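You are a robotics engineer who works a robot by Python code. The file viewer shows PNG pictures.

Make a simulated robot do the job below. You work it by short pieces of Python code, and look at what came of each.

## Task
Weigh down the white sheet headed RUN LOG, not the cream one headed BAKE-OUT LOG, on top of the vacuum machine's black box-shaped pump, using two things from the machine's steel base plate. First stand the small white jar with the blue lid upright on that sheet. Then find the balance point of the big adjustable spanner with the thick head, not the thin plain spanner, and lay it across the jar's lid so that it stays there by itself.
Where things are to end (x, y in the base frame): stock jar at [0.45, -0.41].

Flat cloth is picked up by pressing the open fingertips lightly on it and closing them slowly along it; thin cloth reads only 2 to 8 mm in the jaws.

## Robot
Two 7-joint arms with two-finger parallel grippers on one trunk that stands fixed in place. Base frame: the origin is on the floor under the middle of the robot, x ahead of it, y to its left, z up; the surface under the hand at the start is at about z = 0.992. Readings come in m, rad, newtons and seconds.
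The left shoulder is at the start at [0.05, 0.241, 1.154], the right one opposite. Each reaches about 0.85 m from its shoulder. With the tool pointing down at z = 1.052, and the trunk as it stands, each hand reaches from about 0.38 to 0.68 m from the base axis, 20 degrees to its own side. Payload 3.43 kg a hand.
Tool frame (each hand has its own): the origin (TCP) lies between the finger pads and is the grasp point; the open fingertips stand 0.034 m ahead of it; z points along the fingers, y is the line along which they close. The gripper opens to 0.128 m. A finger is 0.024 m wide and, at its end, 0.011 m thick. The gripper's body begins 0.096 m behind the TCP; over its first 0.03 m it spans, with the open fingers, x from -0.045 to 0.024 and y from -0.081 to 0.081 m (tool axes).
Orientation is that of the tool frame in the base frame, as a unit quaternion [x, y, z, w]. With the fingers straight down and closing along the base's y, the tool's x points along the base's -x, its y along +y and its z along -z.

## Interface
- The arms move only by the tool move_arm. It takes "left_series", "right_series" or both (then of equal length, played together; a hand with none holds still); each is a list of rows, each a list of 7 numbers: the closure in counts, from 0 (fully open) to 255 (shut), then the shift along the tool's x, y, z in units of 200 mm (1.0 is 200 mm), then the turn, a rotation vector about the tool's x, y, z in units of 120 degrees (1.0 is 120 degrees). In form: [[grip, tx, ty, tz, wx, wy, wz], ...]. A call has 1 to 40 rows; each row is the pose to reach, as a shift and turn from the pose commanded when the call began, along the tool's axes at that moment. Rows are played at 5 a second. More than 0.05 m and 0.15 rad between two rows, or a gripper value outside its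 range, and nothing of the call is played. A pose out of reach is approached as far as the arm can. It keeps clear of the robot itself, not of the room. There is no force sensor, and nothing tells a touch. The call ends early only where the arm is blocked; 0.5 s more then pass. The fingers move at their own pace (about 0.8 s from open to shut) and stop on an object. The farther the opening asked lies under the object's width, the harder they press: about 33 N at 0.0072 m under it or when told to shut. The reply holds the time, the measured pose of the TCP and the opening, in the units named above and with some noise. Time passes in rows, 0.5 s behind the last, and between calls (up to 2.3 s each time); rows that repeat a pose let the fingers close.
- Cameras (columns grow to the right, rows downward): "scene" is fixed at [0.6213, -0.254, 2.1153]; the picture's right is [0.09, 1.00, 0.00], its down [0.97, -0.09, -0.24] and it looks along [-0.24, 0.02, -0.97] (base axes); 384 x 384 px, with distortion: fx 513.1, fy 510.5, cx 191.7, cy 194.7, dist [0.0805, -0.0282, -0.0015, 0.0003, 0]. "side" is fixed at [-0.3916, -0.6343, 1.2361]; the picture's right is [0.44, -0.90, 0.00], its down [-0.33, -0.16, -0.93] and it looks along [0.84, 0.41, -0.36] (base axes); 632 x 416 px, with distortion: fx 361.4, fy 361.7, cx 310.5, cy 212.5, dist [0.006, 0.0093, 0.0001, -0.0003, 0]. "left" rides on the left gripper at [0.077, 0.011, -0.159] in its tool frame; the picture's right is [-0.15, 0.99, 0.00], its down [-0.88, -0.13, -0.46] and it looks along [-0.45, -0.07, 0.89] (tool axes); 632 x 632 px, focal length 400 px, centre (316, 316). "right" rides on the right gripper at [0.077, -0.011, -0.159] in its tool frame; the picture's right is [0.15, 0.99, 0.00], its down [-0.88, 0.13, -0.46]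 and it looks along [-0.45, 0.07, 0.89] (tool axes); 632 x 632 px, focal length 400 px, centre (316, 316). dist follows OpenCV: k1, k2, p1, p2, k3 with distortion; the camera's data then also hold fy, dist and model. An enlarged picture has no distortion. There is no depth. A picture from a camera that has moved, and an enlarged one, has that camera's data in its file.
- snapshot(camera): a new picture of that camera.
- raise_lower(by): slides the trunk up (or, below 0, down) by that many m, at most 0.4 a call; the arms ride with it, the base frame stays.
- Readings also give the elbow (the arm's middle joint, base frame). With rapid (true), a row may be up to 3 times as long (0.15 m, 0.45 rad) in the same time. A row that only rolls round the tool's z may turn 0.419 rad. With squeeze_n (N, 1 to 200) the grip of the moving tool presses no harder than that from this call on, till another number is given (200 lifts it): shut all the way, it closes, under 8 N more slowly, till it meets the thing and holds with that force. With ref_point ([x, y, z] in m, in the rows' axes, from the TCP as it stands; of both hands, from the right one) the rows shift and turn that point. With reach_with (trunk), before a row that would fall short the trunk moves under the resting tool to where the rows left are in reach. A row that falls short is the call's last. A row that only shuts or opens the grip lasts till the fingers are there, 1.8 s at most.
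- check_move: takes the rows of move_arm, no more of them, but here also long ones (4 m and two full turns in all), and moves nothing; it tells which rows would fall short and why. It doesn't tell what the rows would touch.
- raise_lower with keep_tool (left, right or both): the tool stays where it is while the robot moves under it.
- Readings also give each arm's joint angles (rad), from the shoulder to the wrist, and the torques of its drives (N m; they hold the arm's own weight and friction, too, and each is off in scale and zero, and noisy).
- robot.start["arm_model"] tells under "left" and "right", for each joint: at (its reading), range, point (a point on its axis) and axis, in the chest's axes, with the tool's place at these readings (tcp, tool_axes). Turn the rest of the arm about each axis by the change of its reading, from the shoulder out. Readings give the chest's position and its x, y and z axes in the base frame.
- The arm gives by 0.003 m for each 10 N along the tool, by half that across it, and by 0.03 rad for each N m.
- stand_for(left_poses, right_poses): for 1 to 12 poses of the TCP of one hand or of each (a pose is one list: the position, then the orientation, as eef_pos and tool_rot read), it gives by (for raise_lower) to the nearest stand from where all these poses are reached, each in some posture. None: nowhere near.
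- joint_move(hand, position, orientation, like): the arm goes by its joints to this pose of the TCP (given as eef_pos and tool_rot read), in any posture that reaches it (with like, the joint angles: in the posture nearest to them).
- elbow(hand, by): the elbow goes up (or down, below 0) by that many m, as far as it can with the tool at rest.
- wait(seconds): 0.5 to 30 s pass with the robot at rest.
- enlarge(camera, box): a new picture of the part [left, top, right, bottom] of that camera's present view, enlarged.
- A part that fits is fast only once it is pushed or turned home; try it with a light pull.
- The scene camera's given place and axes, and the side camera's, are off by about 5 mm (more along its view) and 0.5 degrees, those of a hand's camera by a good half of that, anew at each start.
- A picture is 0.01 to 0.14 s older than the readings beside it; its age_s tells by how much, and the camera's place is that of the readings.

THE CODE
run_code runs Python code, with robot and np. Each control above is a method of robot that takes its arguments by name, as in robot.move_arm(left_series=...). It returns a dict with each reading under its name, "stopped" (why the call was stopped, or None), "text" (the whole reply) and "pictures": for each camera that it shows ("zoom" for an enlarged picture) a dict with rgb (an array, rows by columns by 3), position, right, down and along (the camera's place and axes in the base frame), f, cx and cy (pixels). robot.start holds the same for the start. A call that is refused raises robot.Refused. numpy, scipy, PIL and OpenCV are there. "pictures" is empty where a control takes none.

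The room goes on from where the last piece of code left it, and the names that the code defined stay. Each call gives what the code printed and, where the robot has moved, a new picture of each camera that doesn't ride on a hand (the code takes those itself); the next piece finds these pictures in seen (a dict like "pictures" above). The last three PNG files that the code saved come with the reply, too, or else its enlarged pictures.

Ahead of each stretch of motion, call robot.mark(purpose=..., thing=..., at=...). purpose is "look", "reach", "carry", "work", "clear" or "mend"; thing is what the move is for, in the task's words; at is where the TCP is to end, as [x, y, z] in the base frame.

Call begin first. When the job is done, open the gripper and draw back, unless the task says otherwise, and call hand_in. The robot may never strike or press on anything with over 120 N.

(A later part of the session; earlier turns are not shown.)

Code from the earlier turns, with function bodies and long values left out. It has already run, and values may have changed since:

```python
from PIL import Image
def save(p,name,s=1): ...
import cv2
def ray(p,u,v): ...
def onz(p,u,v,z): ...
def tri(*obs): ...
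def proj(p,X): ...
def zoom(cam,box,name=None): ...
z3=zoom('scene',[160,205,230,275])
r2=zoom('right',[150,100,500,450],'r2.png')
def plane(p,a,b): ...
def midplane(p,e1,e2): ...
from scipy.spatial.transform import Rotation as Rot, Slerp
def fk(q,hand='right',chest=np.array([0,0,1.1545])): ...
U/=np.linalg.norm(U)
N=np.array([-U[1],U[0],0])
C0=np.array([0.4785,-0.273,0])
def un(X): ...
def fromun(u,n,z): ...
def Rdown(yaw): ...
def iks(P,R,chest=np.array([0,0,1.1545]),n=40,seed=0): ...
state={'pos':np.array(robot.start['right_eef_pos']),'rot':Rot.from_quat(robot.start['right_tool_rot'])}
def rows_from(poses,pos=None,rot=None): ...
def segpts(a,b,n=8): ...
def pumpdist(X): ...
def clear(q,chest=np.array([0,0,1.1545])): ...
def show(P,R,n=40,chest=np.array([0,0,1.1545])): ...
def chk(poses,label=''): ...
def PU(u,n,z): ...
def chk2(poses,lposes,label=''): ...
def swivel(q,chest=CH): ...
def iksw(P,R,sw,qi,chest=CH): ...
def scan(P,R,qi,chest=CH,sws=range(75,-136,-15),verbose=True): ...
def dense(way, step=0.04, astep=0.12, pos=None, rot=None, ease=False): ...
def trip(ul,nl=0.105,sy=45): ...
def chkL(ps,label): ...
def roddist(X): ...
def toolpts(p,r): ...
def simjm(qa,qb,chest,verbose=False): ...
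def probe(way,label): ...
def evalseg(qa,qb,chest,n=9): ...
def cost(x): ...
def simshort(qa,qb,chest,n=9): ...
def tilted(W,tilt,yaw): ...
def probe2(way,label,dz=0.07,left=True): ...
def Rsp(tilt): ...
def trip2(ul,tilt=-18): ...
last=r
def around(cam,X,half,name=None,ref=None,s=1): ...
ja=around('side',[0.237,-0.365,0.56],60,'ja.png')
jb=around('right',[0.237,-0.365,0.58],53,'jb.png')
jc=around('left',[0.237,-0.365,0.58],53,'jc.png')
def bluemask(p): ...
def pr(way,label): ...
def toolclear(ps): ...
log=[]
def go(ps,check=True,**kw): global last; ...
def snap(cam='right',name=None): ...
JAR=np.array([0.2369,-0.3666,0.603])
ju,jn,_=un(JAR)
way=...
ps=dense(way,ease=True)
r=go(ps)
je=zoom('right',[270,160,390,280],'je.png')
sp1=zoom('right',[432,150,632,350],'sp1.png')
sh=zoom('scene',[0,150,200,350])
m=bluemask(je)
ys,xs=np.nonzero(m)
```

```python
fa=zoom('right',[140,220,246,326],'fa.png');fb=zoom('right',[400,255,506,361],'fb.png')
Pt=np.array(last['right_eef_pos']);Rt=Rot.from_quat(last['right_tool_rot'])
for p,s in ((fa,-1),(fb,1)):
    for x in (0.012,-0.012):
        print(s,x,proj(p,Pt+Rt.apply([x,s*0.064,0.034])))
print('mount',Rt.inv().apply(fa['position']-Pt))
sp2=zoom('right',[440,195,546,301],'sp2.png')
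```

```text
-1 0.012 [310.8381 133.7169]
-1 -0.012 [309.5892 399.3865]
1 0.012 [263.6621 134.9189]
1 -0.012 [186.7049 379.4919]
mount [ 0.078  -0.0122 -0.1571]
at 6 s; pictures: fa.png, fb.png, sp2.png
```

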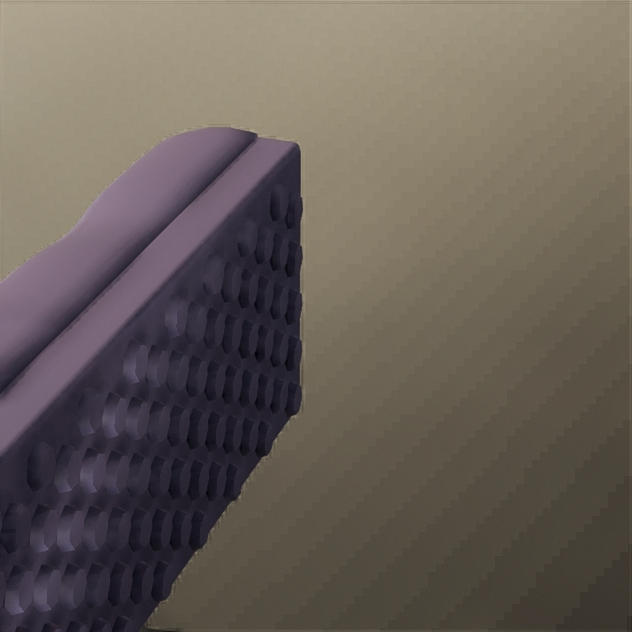

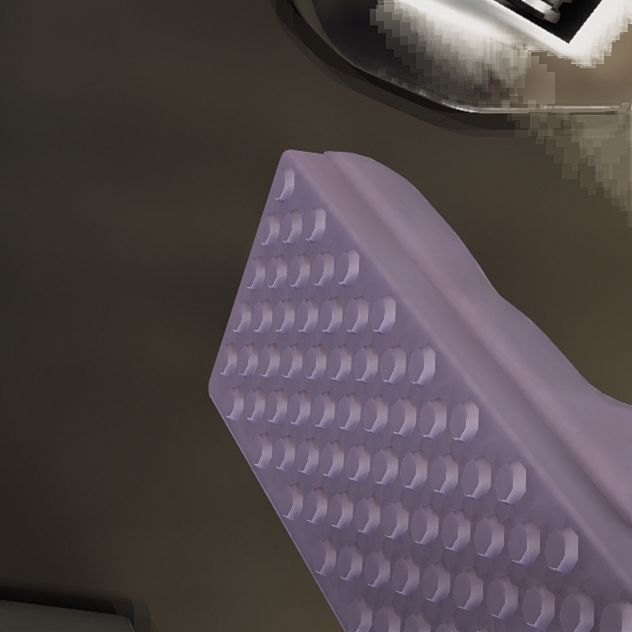

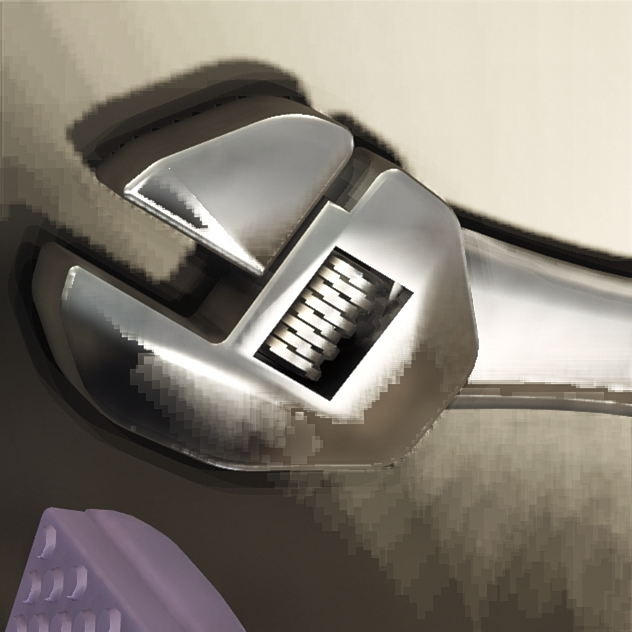

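```python
def fitcircle(p,pts,z):
    X=np.array([onz(p,u,v,z) for u,v in pts])[:,:2]
    A=np.c_[2*X,np.ones(len(X))];s=np.linalg.lstsq(A,(X**2).sum(1),rcond=None)[0]
    return s[:2],np.sqrt(s[2]+s[:2]@s[:2])
for z in (0.598,0.603,0.608):print(z,fitcircle(je,[(305,203),(113,395),(499,395),(305,581),(170,532),(440,534),(172,258),(440,258)],z))
print(tri((ja,324.5,138),(jb,334,311),(jc,292,323.5),(je,306,390)))
print(tri((jb,334,311),(je,306,390)))
spl=around('left',[0.345,-0.262,0.525],53,'spl.png')
sps=around('side',[0.37,-0.24,0.52],53,'sps.png')
spc=around('scene',[0.345,-0.262,0.525],32,'spc.png',s=2)
```

```text
0.598 (array([ 0.2373, -0.3639]), np.float64(0.02538640135255312))
0.603 (array([ 0.236 , -0.3632]), np.float64(0.02491749848309302))
0.608 (array([ 0.2348, -0.3624]), np.float64(0.024448595613636014))
(array([ 0.2365, -0.3655,  0.6027]), [0.002, 0.0003, 0.0016, 0.0035])
(array([ 0.2363, -0.3638,  0.5952]), [0.0006, 0.0006])
at 6 s; pictures: spl.png, sps.png, spc.png
```

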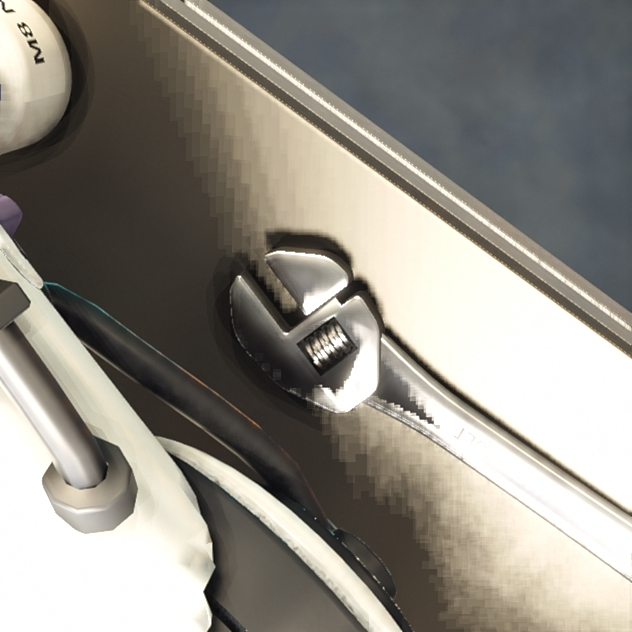

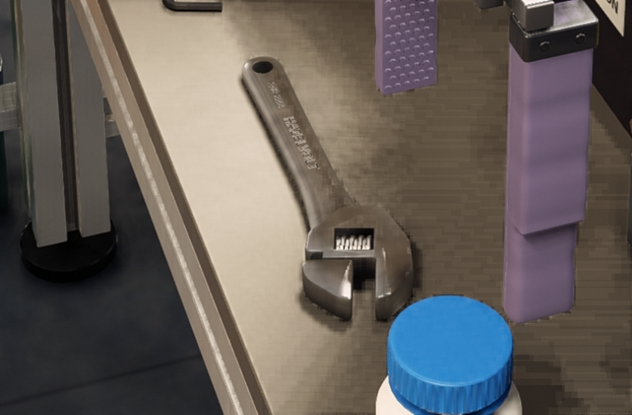

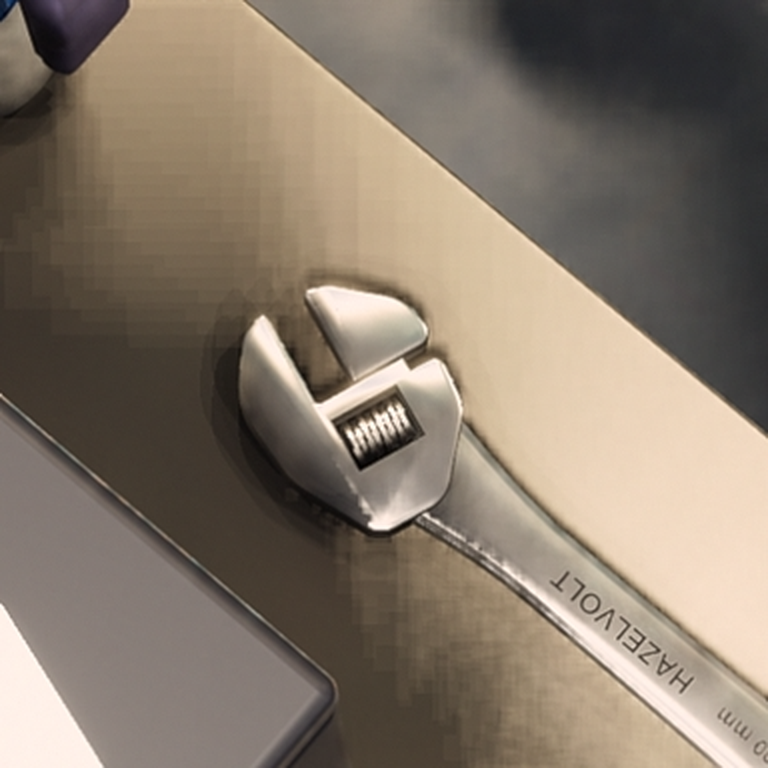

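```python
G=np.array([0.2363,-0.3638,0.565])
ps=dense([(40,[0.236,-0.3645,0.64],Rdown(-45)),(65,G,Rdown(-45))],ease=True)
ps.append((255,G,Rdown(-45)))
r=go(ps,squeeze_n=25)
h2=snap(name='h2.png')
jf=around('side',[0.237,-0.365,0.57],70,'jf.png')
```

```text
t 8.9 stopped None pos [0.2368, -0.3628, 0.5671] un [-0.2355  0.1051  0.5671] err [0.0005 0.001  0.0021] roterr [-0.006 -0.004  0.004] gap 0.0592
 q [0.974, -0.208, 2.463, 1.471, 2.414, 0.693, 1.951] tau [9.31, 0.56, -2.92, 1.86, -0.06, 0.0, 0.06] elbow [0.2939, -0.1902, 1.0452] chest [0.0007, 0.001, 1.2264]
at 9 s; pictures: scene, side, h2.png, jf.png
```

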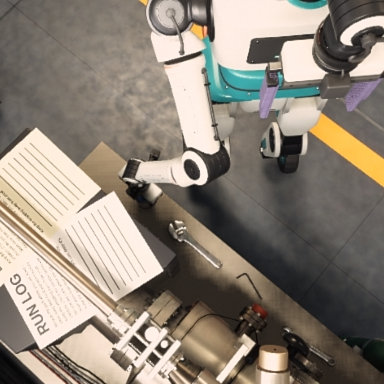

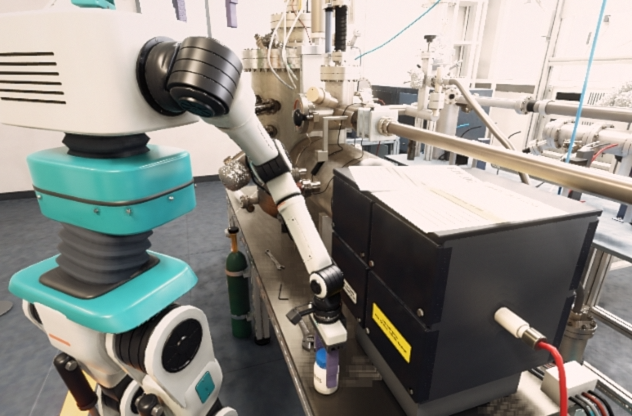

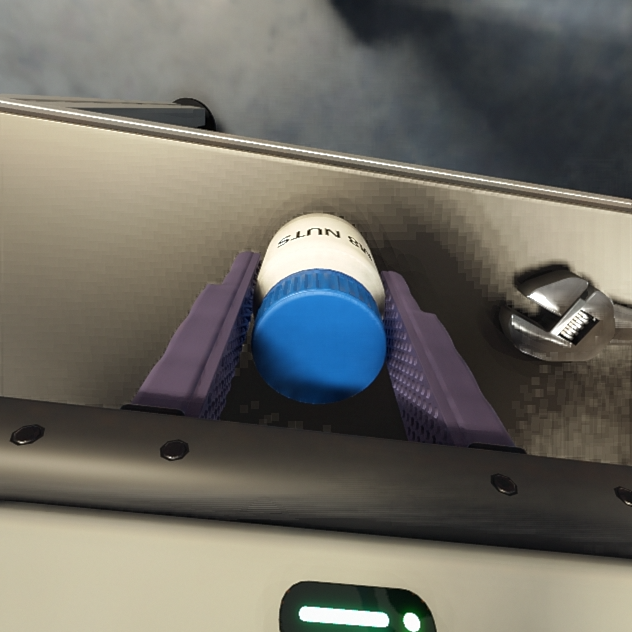

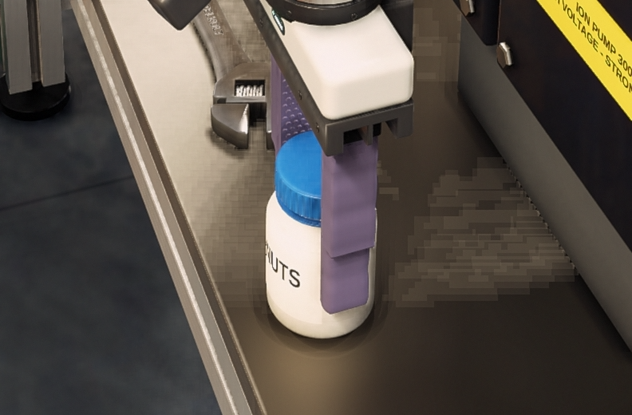

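```python
jg=zoom('right',[235,250,405,420],'jg.png')
sp3=zoom('right',[492,245,632,385],'sp3.png')
def lidfit(p,z):
    a=p['rgb'].astype(int);m=((a[...,2]-a[...,0])>35)&(a[...,1]-a[...,0]>15)
    m=cv2.morphologyEx(m.astype(np.uint8),cv2.MORPH_OPEN,np.ones((5,5),np.uint8))
    c=max(cv2.findContours(m,cv2.RETR_EXTERNAL,cv2.CHAIN_APPROX_NONE)[0],key=cv2.contourArea)[:,0]
    return c
c=lidfit(jg,0);print(c.min(0),c.max(0))
Pg=np.array(last['right_eef_pos'])
```

```text
[71 68] [563 570]
at 9 s; pictures: jg.png, sp3.png
```

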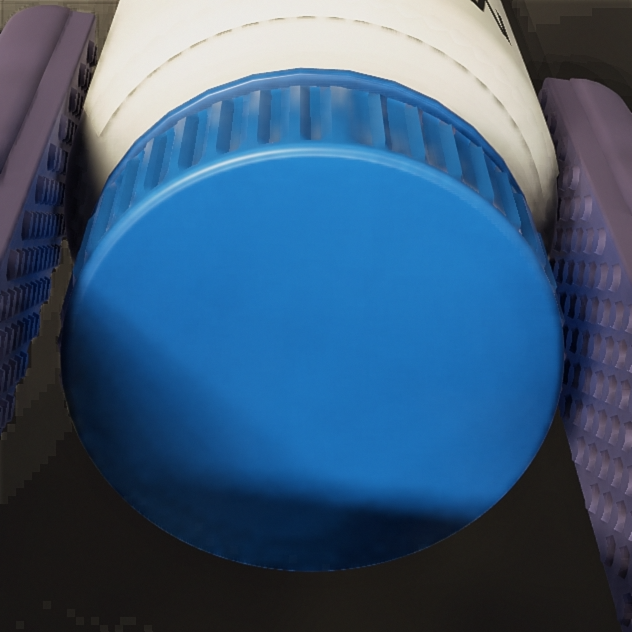

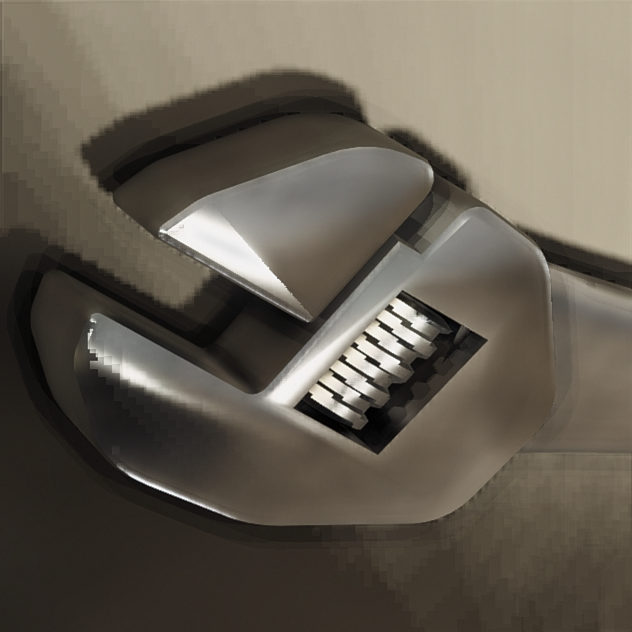

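```python
lp=[(310,142),(62,350),(564,360),(315,571),(130,507),(500,508),(140,203),(480,203)]
for z in (0.598,0.603,0.608):print(z,fitcircle(jg,lp,z))
# worm window corners
W=[((sp2,336,247),(sp3,401,291),(spl,334,317),(spc,395/2,385/2),(sps,334,250)),
   ((sp2,414,292),(sp3,488,340),(spl,356,348),(spc,426/2,434/2),(sps,335,228)),
   ((sp2,331,402),(sp3,379,455),(spl,320,376),(spc,361/2,471/2),(sps,374,228)),
   ((sp2,252,355),(sp3,293,406),(spl,297,344),(spc,330/2,420/2),(sps,375,250))]
for w in W:
    a=tri(*w[:2]);b=tri(w[0],w[1],w[2],w[4]);c=tri(w[2],w[4]);print(a,b,c)
print('tip top',tri((sp2,72,267),(sp3,93,316)),'tip bottom',tri((sp2,44,243),(sp3,48,269)))
print('mtip top',tri((sp2,124,193),(sp3,160,233)),'bottom',tri((sp2,96,172),(sp3,113,197)))
```

```text
0.598 (array([ 0.2393, -0.3643]), np.float64(0.025493500006315617))
0.603 (array([ 0.2367, -0.3624]), np.float64(0.02449453840732137))
0.608 (array([ 0.2342, -0.3605]), np.float64(0.023495576808324932))
(array([ 0.3462, -0.2551,  0.5192]), [0.0003, 0.0003]) (array([ 0.3452, -0.2571,  0.5219]), [0.0018, 0.0014, 0.0006, 0.0027]) (array([ 0.346 , -0.2585,  0.5218]), [0.0011, 0.0011])
(array([ 0.3593, -0.2487,  0.5198]), [0.0003, 0.0003]) (array([ 0.358 , -0.251 ,  0.5229]), [0.002, 0.0016, 0.0007, 0.0028]) (array([ 0.3589, -0.2525,  0.5228]), [0.0011, 0.0011])
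(array([ 0.3678, -0.2663,  0.5201]), [0.0002, 0.0002]) (array([ 0.3668, -0.2681,  0.5226]), [0.0017, 0.0015, 0.0007, 0.0026]) (array([ 0.3674, -0.2696,  0.5228]), [0.001, 0.001])
(array([ 0.3535, -0.2727,  0.5203]), [0.0002, 0.0002]) (array([ 0.3534, -0.2745,  0.5218]), [0.0019, 0.0016, 0.0005, 0.0031]) (array([ 0.3542, -0.2761,  0.522 ]), [0.0014, 0.0014])
tip top (array([ 0.3239, -0.2886,  0.5225]), [0.0003, 0.0003]) tip bottom (array([ 0.3242, -0.2887,  0.5083]), [0.0002, 0.0002])
mtip top (array([ 0.3193, -0.2769,  0.5206]), [0.0002, 0.0002]) bottom (array([ 0.3186, -0.2775,  0.5095]), [0.0004, 0.0004])
at 9 s; pictures: none, as the robot has not moved
```

```python
def Bpath(ul,yaw,tl=0):
    Rm=Rot.from_rotvec(N*np.radians(tl))*Rdown(yaw)
    return [(255,PU(-0.245,0.103,0.66),Rdown(-45)),(255,PU(ul+0.01,0.10,0.88),Rdown(-45)),(255,PU(ul,0.072,1.03),Rdown((yaw-45)/2)),(255,PU(ul+0.045,0.015,1.10),Rdown(yaw)),(255,[0.45,-0.41,1.075],Rdown(yaw))]
def Spath(ul,y0,y1,tilt=-20):
    return [(0,[0.45,-0.41,1.14],Rdown(y0)),(0,PU(ul+0.04,0.0,1.11),Rdown(y0)),(0,PU(ul,0.075,1.0),Rdown(y1)),(0,PU(ul+0.01,0.11,0.88),Rdown(y1)),(0,PU(-0.26,0.115,0.70),Rdown(y1)),(0,PU(-0.15,0.11,0.62),Rsp(tilt)),(0,PU(-0.075,0.103,0.575),Rsp(tilt)),(0,PU(-0.065,0.103,0.543),Rsp(tilt))]
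for ul in (-0.32,-0.335):
  for yaw,y1 in ((-45,-45),(-45,0),(0,-45),(0,45)):
    pr(Bpath(ul,yaw)+Spath(ul,yaw,y1),(ul,yaw,y1))
```

```text
(-0.32, -45, -45) 13 -> right hand would fall short: row 5 (row 5: the arm would meet the robot's body; short by 0.139 m and 0.0 rad; another posture of t
(-0.32, -45, 0) 13 -> right hand would fall short: row 5 (row 5: the arm would meet the robot's body; short by 0.139 m and 0.0 rad; another posture of t
(-0.32, 0, -45) 13 -> right hand would fall short: row 5, 10 (row 5: the arm would meet the other arm; short by 0.185 m and 0.0 rad; another posture of 
(-0.32, 0, 45) 13 -> right hand would fall short: row 5 (row 5: the arm would meet the other arm; short by 0.185 m and 0.0 rad; another posture of the 
(-0.335, -45, -45) 13 -> right hand would fall short: row 5 (row 5: the arm would meet the robot's body; short by 0.138 m and 0.0 rad; another posture of t
(-0.335, -45, 0) 13 -> right hand would fall short: row 5 (row 5: the arm would meet the robot's body; short by 0.138 m and 0.0 rad; another posture of t
(-0.335, 0, -45) 13 -> right hand would fall short: row 5 (row 5: the arm would meet the robot's body; short by 0.135 m and 0.0 rad; another posture of t
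(-0.335, 0, 45) 13 -> right hand would fall short: row 5 (row 5: the arm would meet the robot's body; short by 0.135 m and 0.0 rad; another posture of t
at 9 s; pictures: scene, side
```

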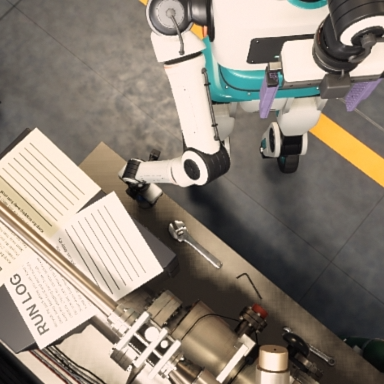

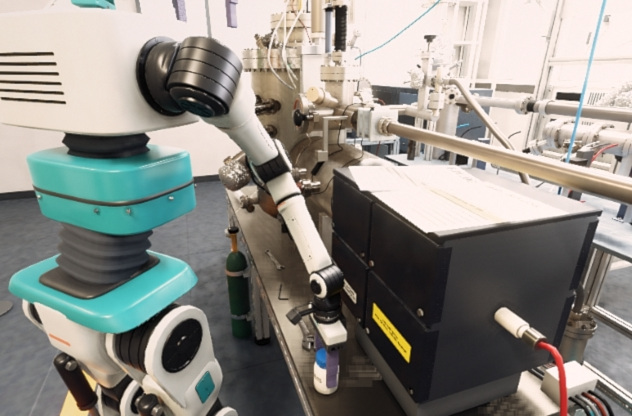

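```python
TG=np.array([0.45,-0.41,0])
def Bp(ul,n3,u4,n4,yaw=-45,z5=1.068):
    return [(255,PU(-0.242,0.104,0.65),Rdown(-45)),(255,PU(ul+0.012,0.10,0.88),Rdown(-45)),(255,PU(ul,n3,1.03),Rdown((yaw-45)/2)),(255,PU(u4,n4,1.10),Rdown(yaw)),(255,TG+[0,0,z5],Rdown(yaw))]
for args in [(-0.33,0.07,-0.29,-0.02),(-0.33,0.07,-0.27,-0.05),(-0.345,0.07,-0.30,-0.01),(-0.345,0.07,-0.28,-0.04),(-0.36,0.07,-0.30,-0.02)]:
    ps=dense(Bp(*args),ease=True)
    pr(ps+Spath(-0.33,-45,0),str(args)+f' n={len(ps)}')
```

```text
(-0.33, 0.07, -0.29, -0.02) n=22 30 -> right hand would fall short: row 20 (row 20: the arm would meet the other arm; short by 0.024 m and 0.0 rad; another posture of th
(-0.33, 0.07, -0.27, -0.05) n=22 30 -> right hand would fall short: row 20 (row 20: the arm would meet the robot's body; short by 0.005 m and 0.0 rad; another posture of
(-0.345, 0.07, -0.3, -0.01) n=22 30 -> right hand would fall short: row 20 (row 20: the arm would meet the robot's body; short by 0.019 m and 0.0 rad; another posture of
(-0.345, 0.07, -0.28, -0.04) n=23 31 -> right hand would fall short: row 21 (row 21: the arm would meet the robot's body; short by 0.01 m and 0.0 rad; another posture of 
(-0.36, 0.07, -0.3, -0.02) n=23 31 -> right hand would fall short: row 21 (row 21: the arm would meet the robot's body; short by 0.011 m and 0.0 rad; another posture of
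at 9 s; pictures: scene, side
```

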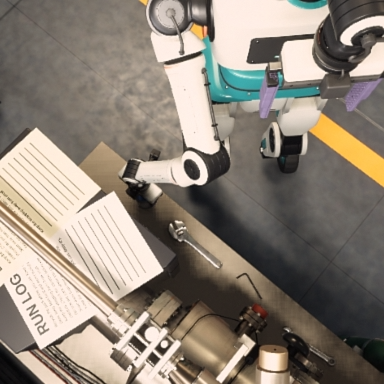

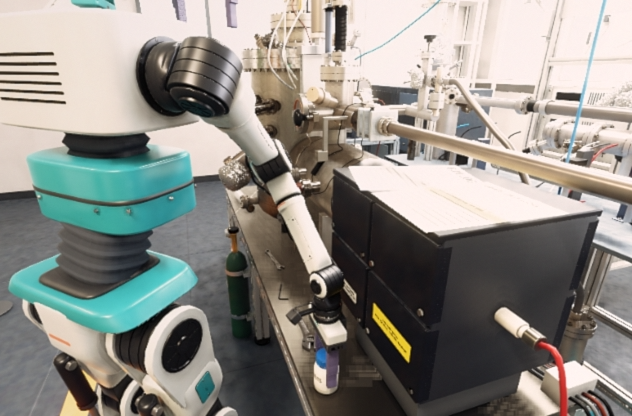

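```python
ok=[]
import itertools
def short(ps):
    t=robot.check_move(right_series=rows_from(ps))['text']
    return 'OK' if 'every row' in t else t[29:110]
for ul,u4,n4,yaw,step in itertools.product((-0.33,),(-0.27,),(0.0,-0.04,-0.07),(-45,-65,-20),(0.04,0.033)):
    ps=dense(Bp(ul,0.07,u4,n4,yaw),ease=True,step=step)
    print(ul,u4,n4,yaw,step,len(ps),short(ps+Spath(-0.33,yaw,0)))
```

```text
-0.33 -0.27 0.0 -45 0.04 22 row 19 (row 19: the arm would meet the robot's body; short by 0.021 m and 0.0 rad
-0.33 -0.27 0.0 -45 0.033 26 row 23 (row 23: the arm would meet the robot's body; short by 0.031 m and 0.0 rad
-0.33 -0.27 0.0 -65 0.04 22 row 19, 22 (row 19: the arm would meet the robot's body; short by 0.011 m and 0.0
-0.33 -0.27 0.0 -65 0.033 26 row 24, 26 (row 24: the arm would meet the robot's body; short by 0.034 m and 0.0
-0.33 -0.27 0.0 -20 0.04 22 row 19 (row 19: the arm would meet the robot's body; short by 0.024 m and 0.0 rad
-0.33 -0.27 0.0 -20 0.033 26 row 24, 26 (row 24: the arm would meet the robot's body; short by 0.025 m and 0.0
-0.33 -0.27 -0.04 -45 0.04 22 row 20 (row 20: the arm would meet the other arm; short by 0.016 m and 0.0 rad; a
-0.33 -0.27 -0.04 -45 0.033 26 row 24 (row 24: the arm would meet the robot's body; short by 0.023 m and 0.0 rad
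-0.33 -0.27 -0.04 -65 0.04 22 row 20, 21, 22 (row 20: the arm would meet the robot's body; short by 0.009 m and
-0.33 -0.27 -0.04 -65 0.033 26 row 24, 26 (row 24: the arm would meet the robot's body; short by 0.023 m and 0.0
-0.33 -0.27 -0.04 -20 0.04 22 row 20, 22 (row 20: the arm would meet the robot's body; short by 0.016 m and 0.0
-0.33 -0.27 -0.04 -20 0.033 26 row 24 (row 24: the arm would meet the robot's body; short by 0.023 m and 0.0 rad
-0.33 -0.27 -0.07 -45 0.04 23 row 22 (row 22: the arm would meet the robot's body; short by 0.03 m and 0.0 rad;
-0.33 -0.27 -0.07 -45 0.033 27 row 26, 27 (row 26: the arm would meet the robot's body; short by 0.028 m and 0.0
-0.33 -0.27 -0.07 -65 0.04 23 row 22, 23 (row 22: the arm would meet the robot's body; short by 0.03 m and 0.0 
-0.33 -0.27 -0.07 -65 0.033 27 row 26, 27, 28 (row 26: the arm would meet the robot's body; short by 0.028 m and
-0.33 -0.27 -0.07 -20 0.04 23 row 22 (row 22: the arm would meet the robot's body; short by 0.03 m and 0.0 rad;
-0.33 -0.27 -0.07 -20 0.033 27 OK
at 9 s; pictures: scene, side
```

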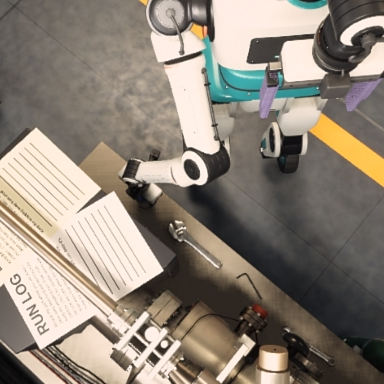

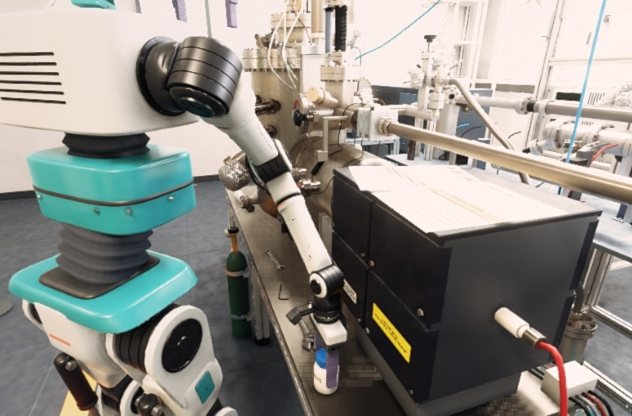

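```python
rng=np.random.default_rng(1);found=[]
def plen(ps):
    P=np.vstack([state['pos']]+[p[1] for p in ps]);return np.linalg.norm(np.diff(P,axis=0),axis=1).sum()
def jarclear(ps):
    return min(pumpdist(np.array(P)+[0,0,-0.058]-0.03*N) for g,P,R in ps[:-4])
import time;t0=time.time()
for k in range(70):
    a=(rng.uniform(-0.345,-0.315),rng.uniform(0.06,0.075),rng.uniform(-0.29,-0.23),rng.uniform(-0.06,0.0),rng.uniform(-45,0),rng.uniform(1.064,1.075));st=rng.uniform(0.036,0.044)
    ps=dense(Bp(*a),ease=True,step=st)
    s=short(ps+[(255,TG+[0,0,1.057],ps[-1][2]),(255,TG+[0,0,1.05],ps[-1][2])]+Spath(-0.33,a[4],0))
    if s=='OK':found.append((plen(ps),a,st,ps));print(np.round(a,3),round(st,3),len(ps),round(plen(ps),3),round(jarclear(ps),3),round(toolclear(ps),3))
    if time.time()-t0>100:break
print(k,len(found))
```

```text
[ -0.323   0.062  -0.242  -0.01  -36.998   1.071] 0.038 23 0.763 0.023 0.045
69 1
at 9 s; pictures: scene, side
```

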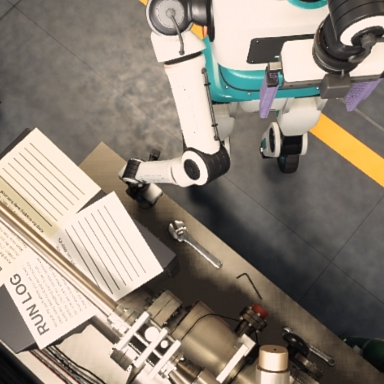

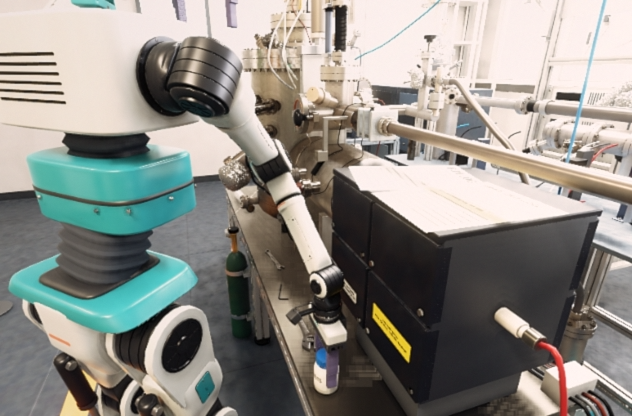

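```python
ps=found[0][3]
cl=[round(pumpdist(np.array(P)+[0,0,-0.058]-0.03*N),3) for g,P,R in ps];print(cl)
print([tuple(np.round(un(P),3)) for g,P,R in ps[9:]])
if min(cl[:-3])>0.02:
    robot.mark(purpose='carry',thing='small white jar with the blue lid',at=[0.45,-0.41,1.05])
    r=go(ps)
    h3=snap(name='h3.png')
    jh=around('side',[0.45,-0.41,1.04],60,'jh.png')
```

```text
[np.float64(0.075), np.float64(0.074), np.float64(0.074), np.float64(0.074), np.float64(0.075), np.float64(0.076), np.float64(0.077), np.float64(0.076), np.float64(0.073), np.float64(0.068), np.float64(0.06), np.float64(0.05), np.float64(0.04), np.float64(0.033), np.float64(0.023), np.float64(0.027), np.float64(0.045), np.float64(0.05), np.float64(0.049), np.float64(0.046), np.float64(0.037), np.float64(0.027), np.float64(0.021)]
[(np.float64(-0.312), np.float64(0.098), np.float64(0.889)), (np.float64(-0.318), np.float64(0.09), np.float64(0.925)), (np.float64(-0.323), np.float64(0.08), np.float64(0.962)), (np.float64(-0.325), np.float64(0.07), np.float64(0.997)), (np.float64(-0.323), np.float64(0.063), np.float64(1.026)), (np.float64(-0.313), np.float64(0.053), np.float64(1.052)), (np.float64(-0.29), np.float64(0.032), np.float64(1.076)), (np.float64(-0.263), np.float64(0.008), np.float64(1.095)), (np.float64(-0.237), np.float64(-0.014), np.float64(1.1)), (np.float64(-0.211), np.float64(-0.032), np.float64(1.099)), (np.float64(-0.181), np.float64(-0.049), np.float64(1.096)), (np.float64(-0.149), np.float64(-0.064), np.float64(1.087)), (np.float64(-0.127), np.float64(-0.073), np.float64(1.077)), (np.float64(-0.116), np.float64(-0.078), np.float64(1.071))]
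t 12.8 stopped None pos [0.2578, -0.4508, 1.081] un [-0.2821  0.0275  1.081 ] err [-0.1922 -0.0408  0.0101] roterr [-0.0044 -0.0006 -0.0287] gap 0.0592
 q [1.831, -0.325, 1.459, 2.22, 1.258, 1.571, 1.908] tau [11.52, -0.02, -5.48, -1.85, -0.01, -0.12, 0.0] elbow [0.3403, -0.1591, 1.3109] chest [-0.0002, 0.0002, 1.2303]
t: 12.8
left_eef_pos: [0.3027, -0.0354, 1.357]
left_tool_rot: [0.0, 1.0, 0.0, 0.0]
left_finger_gap: 0.1281
left_joint angles: [2.365, 0.023, -1.318, 1.23, 2.304, -2.002, 1.482]
left_joint torques: [9.08, 4.14, 4.46, -3.39, 0.02, -0.13, 0.01]
left_elbow: [0.2638, 0.2322, 1.4546]
right_eef_pos: [0.2578, -0.4508, 1.081]
right_tool_rot: [0.331, 0.944, -0.002, 0.001]
right_finger_gap: 0.0592
right_joint angles: [1.831, -0.325, 1.459, 2.22, 1.258, 1.571, 1.908]
right_joint torques: [11.52, -0.02, -5.48, -1.85, -0.01, -0.12, 0.0]
right_elbow: [0.3403, -0.1591, 1.3109]
right hand out of reach, approached as far as the arm can: row 17 (row 17: the arm would meet the other arm; short by 0.03 m and 0.017 rad)
right joints allow a turn about the tool's z of: [1.047, 0.0]
trunk travel left (down, up): [-0.399, 0.002]
chest position: [-0.0002, 0.0002, 1.2303]
chest axes: [[1.0, 0.0, 0.0002], [0.0, 1.0, 0.0001], [-0.0002, -0.0001, 1.0]]
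at 13 s; pictures: scene, side, h3.png, jh.png
```

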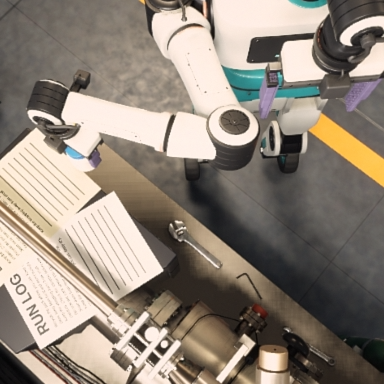

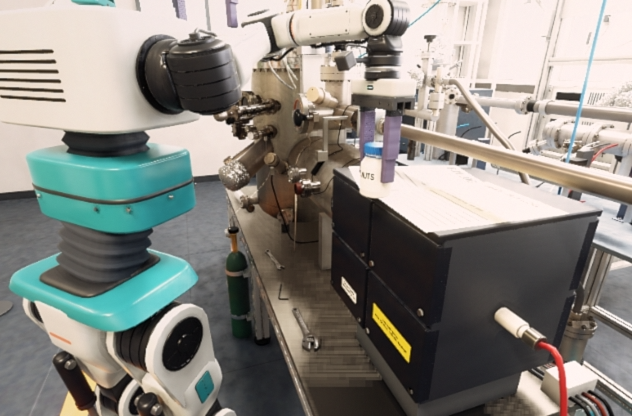

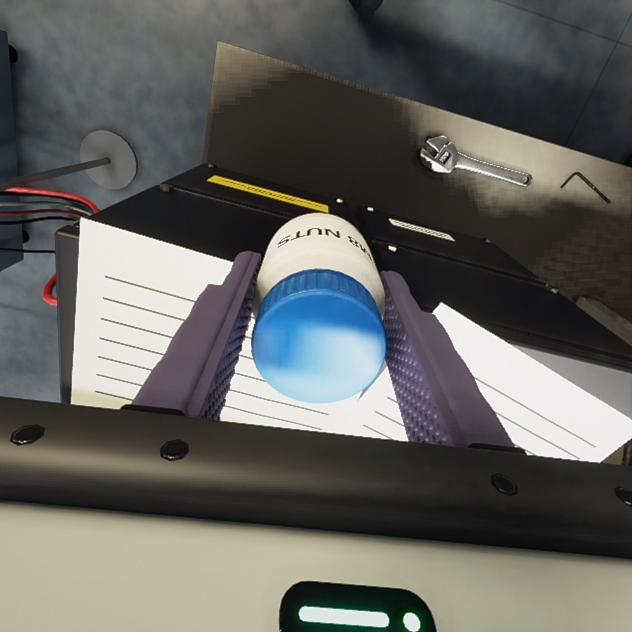

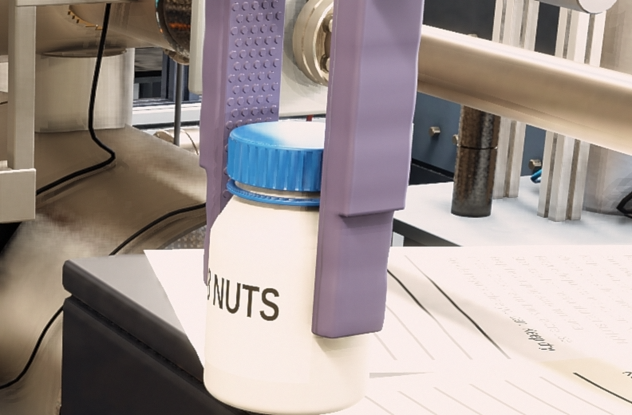

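```python
def sync(r=None):
    r=r or last;state['pos']=np.array(r['right_eef_pos']);state['rot']=Rot.from_quat(r['right_tool_rot'])
sync();CH2=np.array([0,0,1.228])
q=np.array(last['right_joint angles']);print(swivel(q,CH2))
for P in (state['pos'],TG+[0,0,1.05]):
    print(P);scan(P,Rdown(-38),q,chest=CH2,sws=range(75,0,-10))
rest=lambda yaw:[(255,PU(-0.22,-0.025,1.095),Rdown(yaw)),(255,TG+[0,0,1.068],Rdown(yaw))]
print(short(dense(rest(-38),ease=True)))
```

```text
82.462486483073
[ 0.2578 -0.4508  1.081 ]
   75 [ 1.96 -0.33  1.55  2.22  1.19  1.47  1.94] elb [ 0.33 -0.16  1.34] clr 0.326 OK
   65 [ 2.12 -0.32  1.69  2.22  1.11  1.32  2.  ] elb [ 0.31 -0.16  1.38] clr 0.326 OK
   55 [ 2.28 -0.3   1.82  2.22  1.01  1.18  2.08] elb [ 0.28 -0.17  1.42] clr 0.326 OK
   45 [ 2.43 -0.25  1.94  2.22  0.89  1.06  2.19] elb [ 0.26 -0.18  1.45] clr 0.326 OK
   35 [ 2.57 -0.18  2.06  2.22  0.75  0.94  2.31] elb [ 0.22 -0.2   1.48] clr 0.326 OK
   25 [ 2.71 -0.11  2.16  2.22  0.57  0.84  2.48] elb [ 0.19 -0.23  1.5 ] clr 0.326 OK
   15 [ 2.83 -0.01  2.25  2.22  0.36  0.77  2.67] elb [ 0.16 -0.25  1.52] clr 0.326 OK
   5 [2.95 0.09 2.33 2.22 0.13 0.73 2.9 ] elb [ 0.12 -0.28  1.53] clr 0.326 OK
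[ 0.45 -0.41  1.05]
   75 [ 1.88 -0.41  1.78  1.68  1.3   1.46  2.58] elb [ 0.33 -0.14  1.31] clr 0.294 lim[2]
   65 [ 2.01 -0.37  1.95  1.68  1.18  1.34  2.63] elb [ 0.32 -0.15  1.35] clr 0.294 OK
   55 [ 2.13 -0.32  2.11  1.68  1.04  1.22  2.69] elb [ 0.31 -0.16  1.38] clr 0.294 OK
   45 [ 2.24 -0.24  2.26  1.68  0.9   1.11  2.77] elb [ 0.3  -0.18  1.41] clr 0.294 OK
   35 [ 2.34 -0.16  2.4   1.68  0.73  1.02  2.87] elb [ 0.28 -0.21  1.43] clr 0.294 OK
   25 [ 2.42 -0.06  2.52  1.68  0.55  0.94  3.  ] elb [ 0.27 -0.24  1.45] clr 0.294 OK
   15 [2.48 0.05 2.64 1.68 0.34 0.88 3.15] elb [ 0.25 -0.27  1.46] clr 0.294 lim[3, 7]
   5 [2.54 0.17 2.76 1.68 0.11 0.85 3.32] elb [ 0.24 -0.3   1.47] clr 0.294 lim[3, 7]
OK
at 13 s; pictures: scene, side
```

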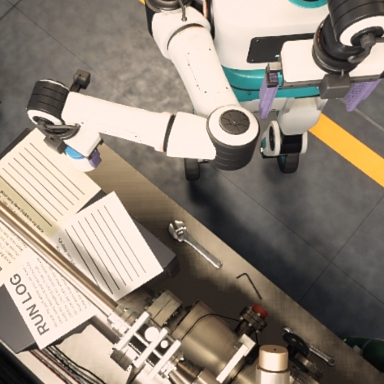

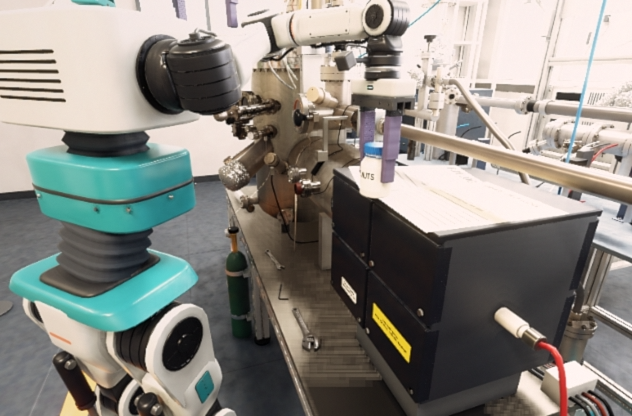

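```python
robot.mark(purpose='carry',thing='small white jar with the blue lid',at=[0.45,-0.41,1.05])
r=robot.elbow(hand='right',by=0.12);last=r;print(r['right_eef_pos'],r['right_joint angles'],r['right_elbow'],r['stopped'])
r=go(dense([(255,PU(-0.22,-0.025,1.092),Rdown(-35)),(255,TG+[0,0,1.066],Rdown(-30))],ease=True))
h3=snap(name='h3.png')
jh=around('side',[0.45,-0.41,1.04],60,'jh.png')
```

```text
[0.2578, -0.4508, 1.0808] [1.831, -0.325, 1.459, 2.22, 1.258, 1.571, 1.906] [0.3403, -0.1591, 1.3109] None
t 15.7 stopped None pos [0.4495, -0.4103, 1.0678] un [-0.1168 -0.0777  1.0678] err [-0.0005 -0.0003  0.0018] roterr [ 0.0033 -0.003  -0.0022] gap 0.0592
 q [1.408, -0.335, 1.11, 1.658, 1.703, 1.99, 2.409] tau [14.24, 0.8, -5.98, 0.79, -0.13, -0.04, 0.1] elbow [0.3483, -0.1597, 1.1857] chest [-0.0004, -0.0006, 1.2248]
at 16 s; pictures: scene, side, h3.png, jh.png
```

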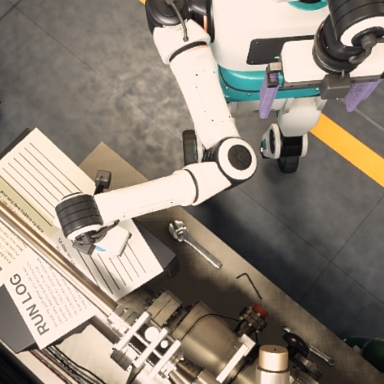

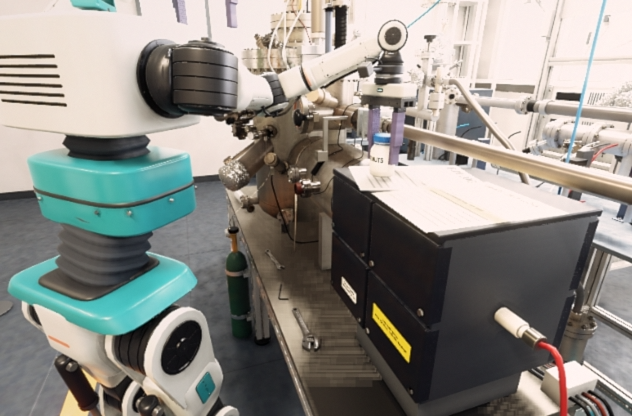

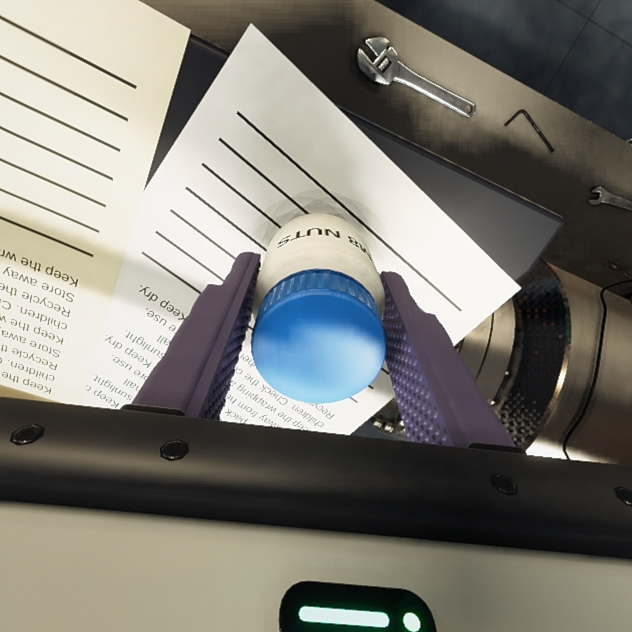

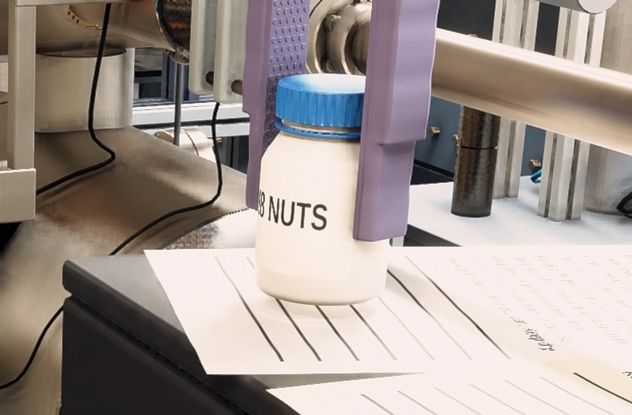

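```python
a=tri((h3,238,112),(jh,282,361));b=tri((h3,461,310),(jh,216,257));print(a,b)
print(tri((h3,238,112),(r2,442,137)),tri((h3,461,310),(r2,522,456)))
print(tri((h3,251,24),(jh,206,374)),tri((h3,521,289),(jh,144,250)))
Pn=np.array(last['right_eef_pos'])
o=jh['position'];h=o-Pn;h[2]=0;h/=np.linalg.norm(h)
for z in (1.004,1.008,1.012):print(z,proj(jh,np.array([Pn[0],Pn[1],z])+0.027*h))
print('tips',proj(jh,Pn+state['rot'].apply([0.012,-0.03,0.034])),proj(jh,Pn+state['rot'].apply([0.012,-0.041,0.034])))
for z in (1.098,1.102):print('lid',z,proj(jh,np.array([Pn[0],Pn[1],z])+0.025*h),proj(jh,np.array([Pn[0],Pn[1],z])-0.025*h))
```

```text
(array([ 0.363 , -0.4205,  0.9938]), [0.0009, 0.0009]) (array([ 0.519 , -0.338 ,  0.9941]), [0.0013, 0.0013])
(array([ 0.3631, -0.4192,  0.9972]), [0.0002, 0.0002]) (array([ 0.5175, -0.3373,  0.9964]), [0.0003, 0.0003])
(array([ 0.3319, -0.3977,  0.9938]), [0.0006, 0.0006]) (array([ 0.5184, -0.2993,  0.9937]), [0.0011, 0.0011])
1.004 [313.9676 302.2149]
1.008 [314.5969 293.5945]
1.012 [315.2283 284.9446]
tips [348.0111 240.0661] [366.1253 245.1112]
lid 1.098 [329.4022  90.7811] [330.7182  72.7532]
lid 1.102 [330.0837  81.4453] [331.366  63.879]
at 16 s; pictures: none, as the robot has not moved
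```

```python
Rj=state['rot']
r=go([(255,TG+[0,0,1.060],Rj),(255,TG+[0,0,1.0565],Rj),(255,TG+[0,0,1.055],Rj)])
ji=around('side',[0.45,-0.41,1.04],60,'ji.png')
h4=snap(name='h4.png')
```

```text
t 16.5 stopped None pos [0.449, -0.411, 1.059] un [-0.1177 -0.0779  1.059 ] err [-0.001 -0.001  0.004] roterr [ 0.0023 -0.0068 -0.0022] gap 0.0592
 q [1.393, -0.344, 1.121, 1.67, 1.716, 1.972, 2.409] tau [12.88, 0.3, -5.24, 0.42, -0.12, 0.08, 0.05] elbow [0.3434, -0.1521, 1.1818] chest [-0.0007, -0.0001, 1.225]
at 17 s; pictures: scene, side, ji.png, h4.png
```

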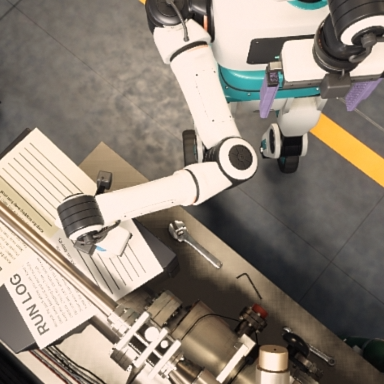

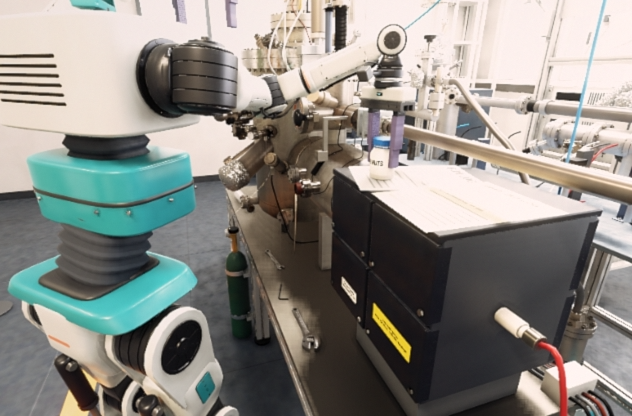

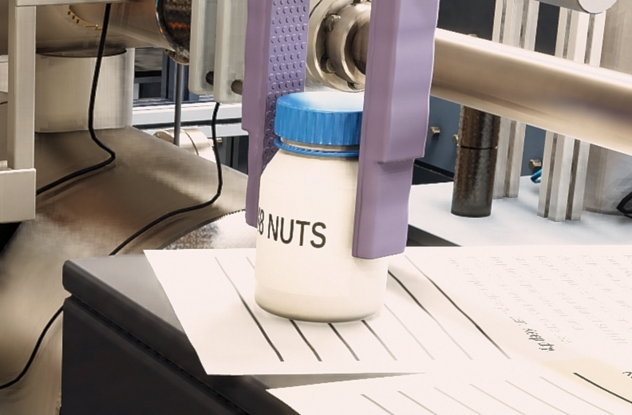

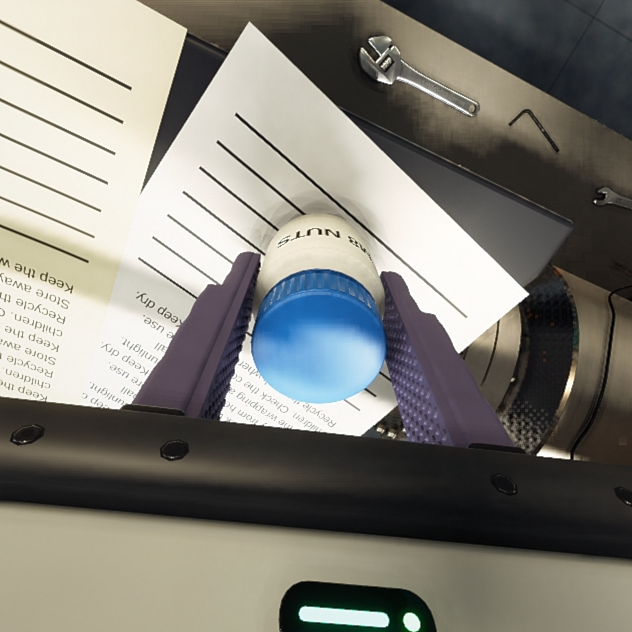

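```python
def ortho(p,z,u0=-0.15,u1=0.08,n0=0.05,n1=0.16,res=0.00025):
    us=np.arange(u0,u1,res);ns=np.arange(n1,n0,-res)
    UU,NN=np.meshgrid(us,ns);X=C0+UU[...,None]*U+NN[...,None]*N+np.array([0,0,z])
    d=X-p['position'];zz=d@p['along'];mx=p['cx']+p['f']*(d@p['right'])/zz;my=p['cy']+p['f']*(d@p['down'])/zz
    im=cv2.remap(np.asarray(p['rgb']).astype(np.uint8),mx.astype(np.float32),my.astype(np.float32),cv2.INTER_CUBIC)
    return im
def grid(im,u0=-0.15,n1=0.16,res=0.00025,step=0.01):
    im=im.copy()
    for k in np.arange(np.ceil(u0/step-1e-6)*step,u0+im.shape[1]*res,step):
        x=int(round((k-u0)/res));cv2.line(im,(x,0),(x,8),(255,0,0),1);cv2.line(im,(x,im.shape[0]-9),(x,im.shape[0]),(255,0,0),1)
        if round(k/step)%2==0:cv2.putText(im,'%d'%round(k*1000),(x-12,22),0,0.4,(255,0,0),1)
    for k in np.arange(np.floor(n1/step+1e-6)*step,n1-im.shape[0]*res,-step):
        y=int(round((n1-k)/res));cv2.line(im,(0,y),(8,y),(255,0,0),1);cv2.putText(im,'%d'%round(k*1000),(10,y+4),0,0.4,(255,0,0),1)
    return im
sp4=zoom('right',[350,15,490,155])
Image.fromarray(np.vstack([grid(ortho(z3,0.52)),grid(ortho(sp1,0.52)),grid(ortho(sp4,0.52))])).save('o.png')
sq=around('side',[0.37,-0.24,0.51],53,'sq.png')
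```

```text
at 17 s; pictures: o.png, sq.png
```

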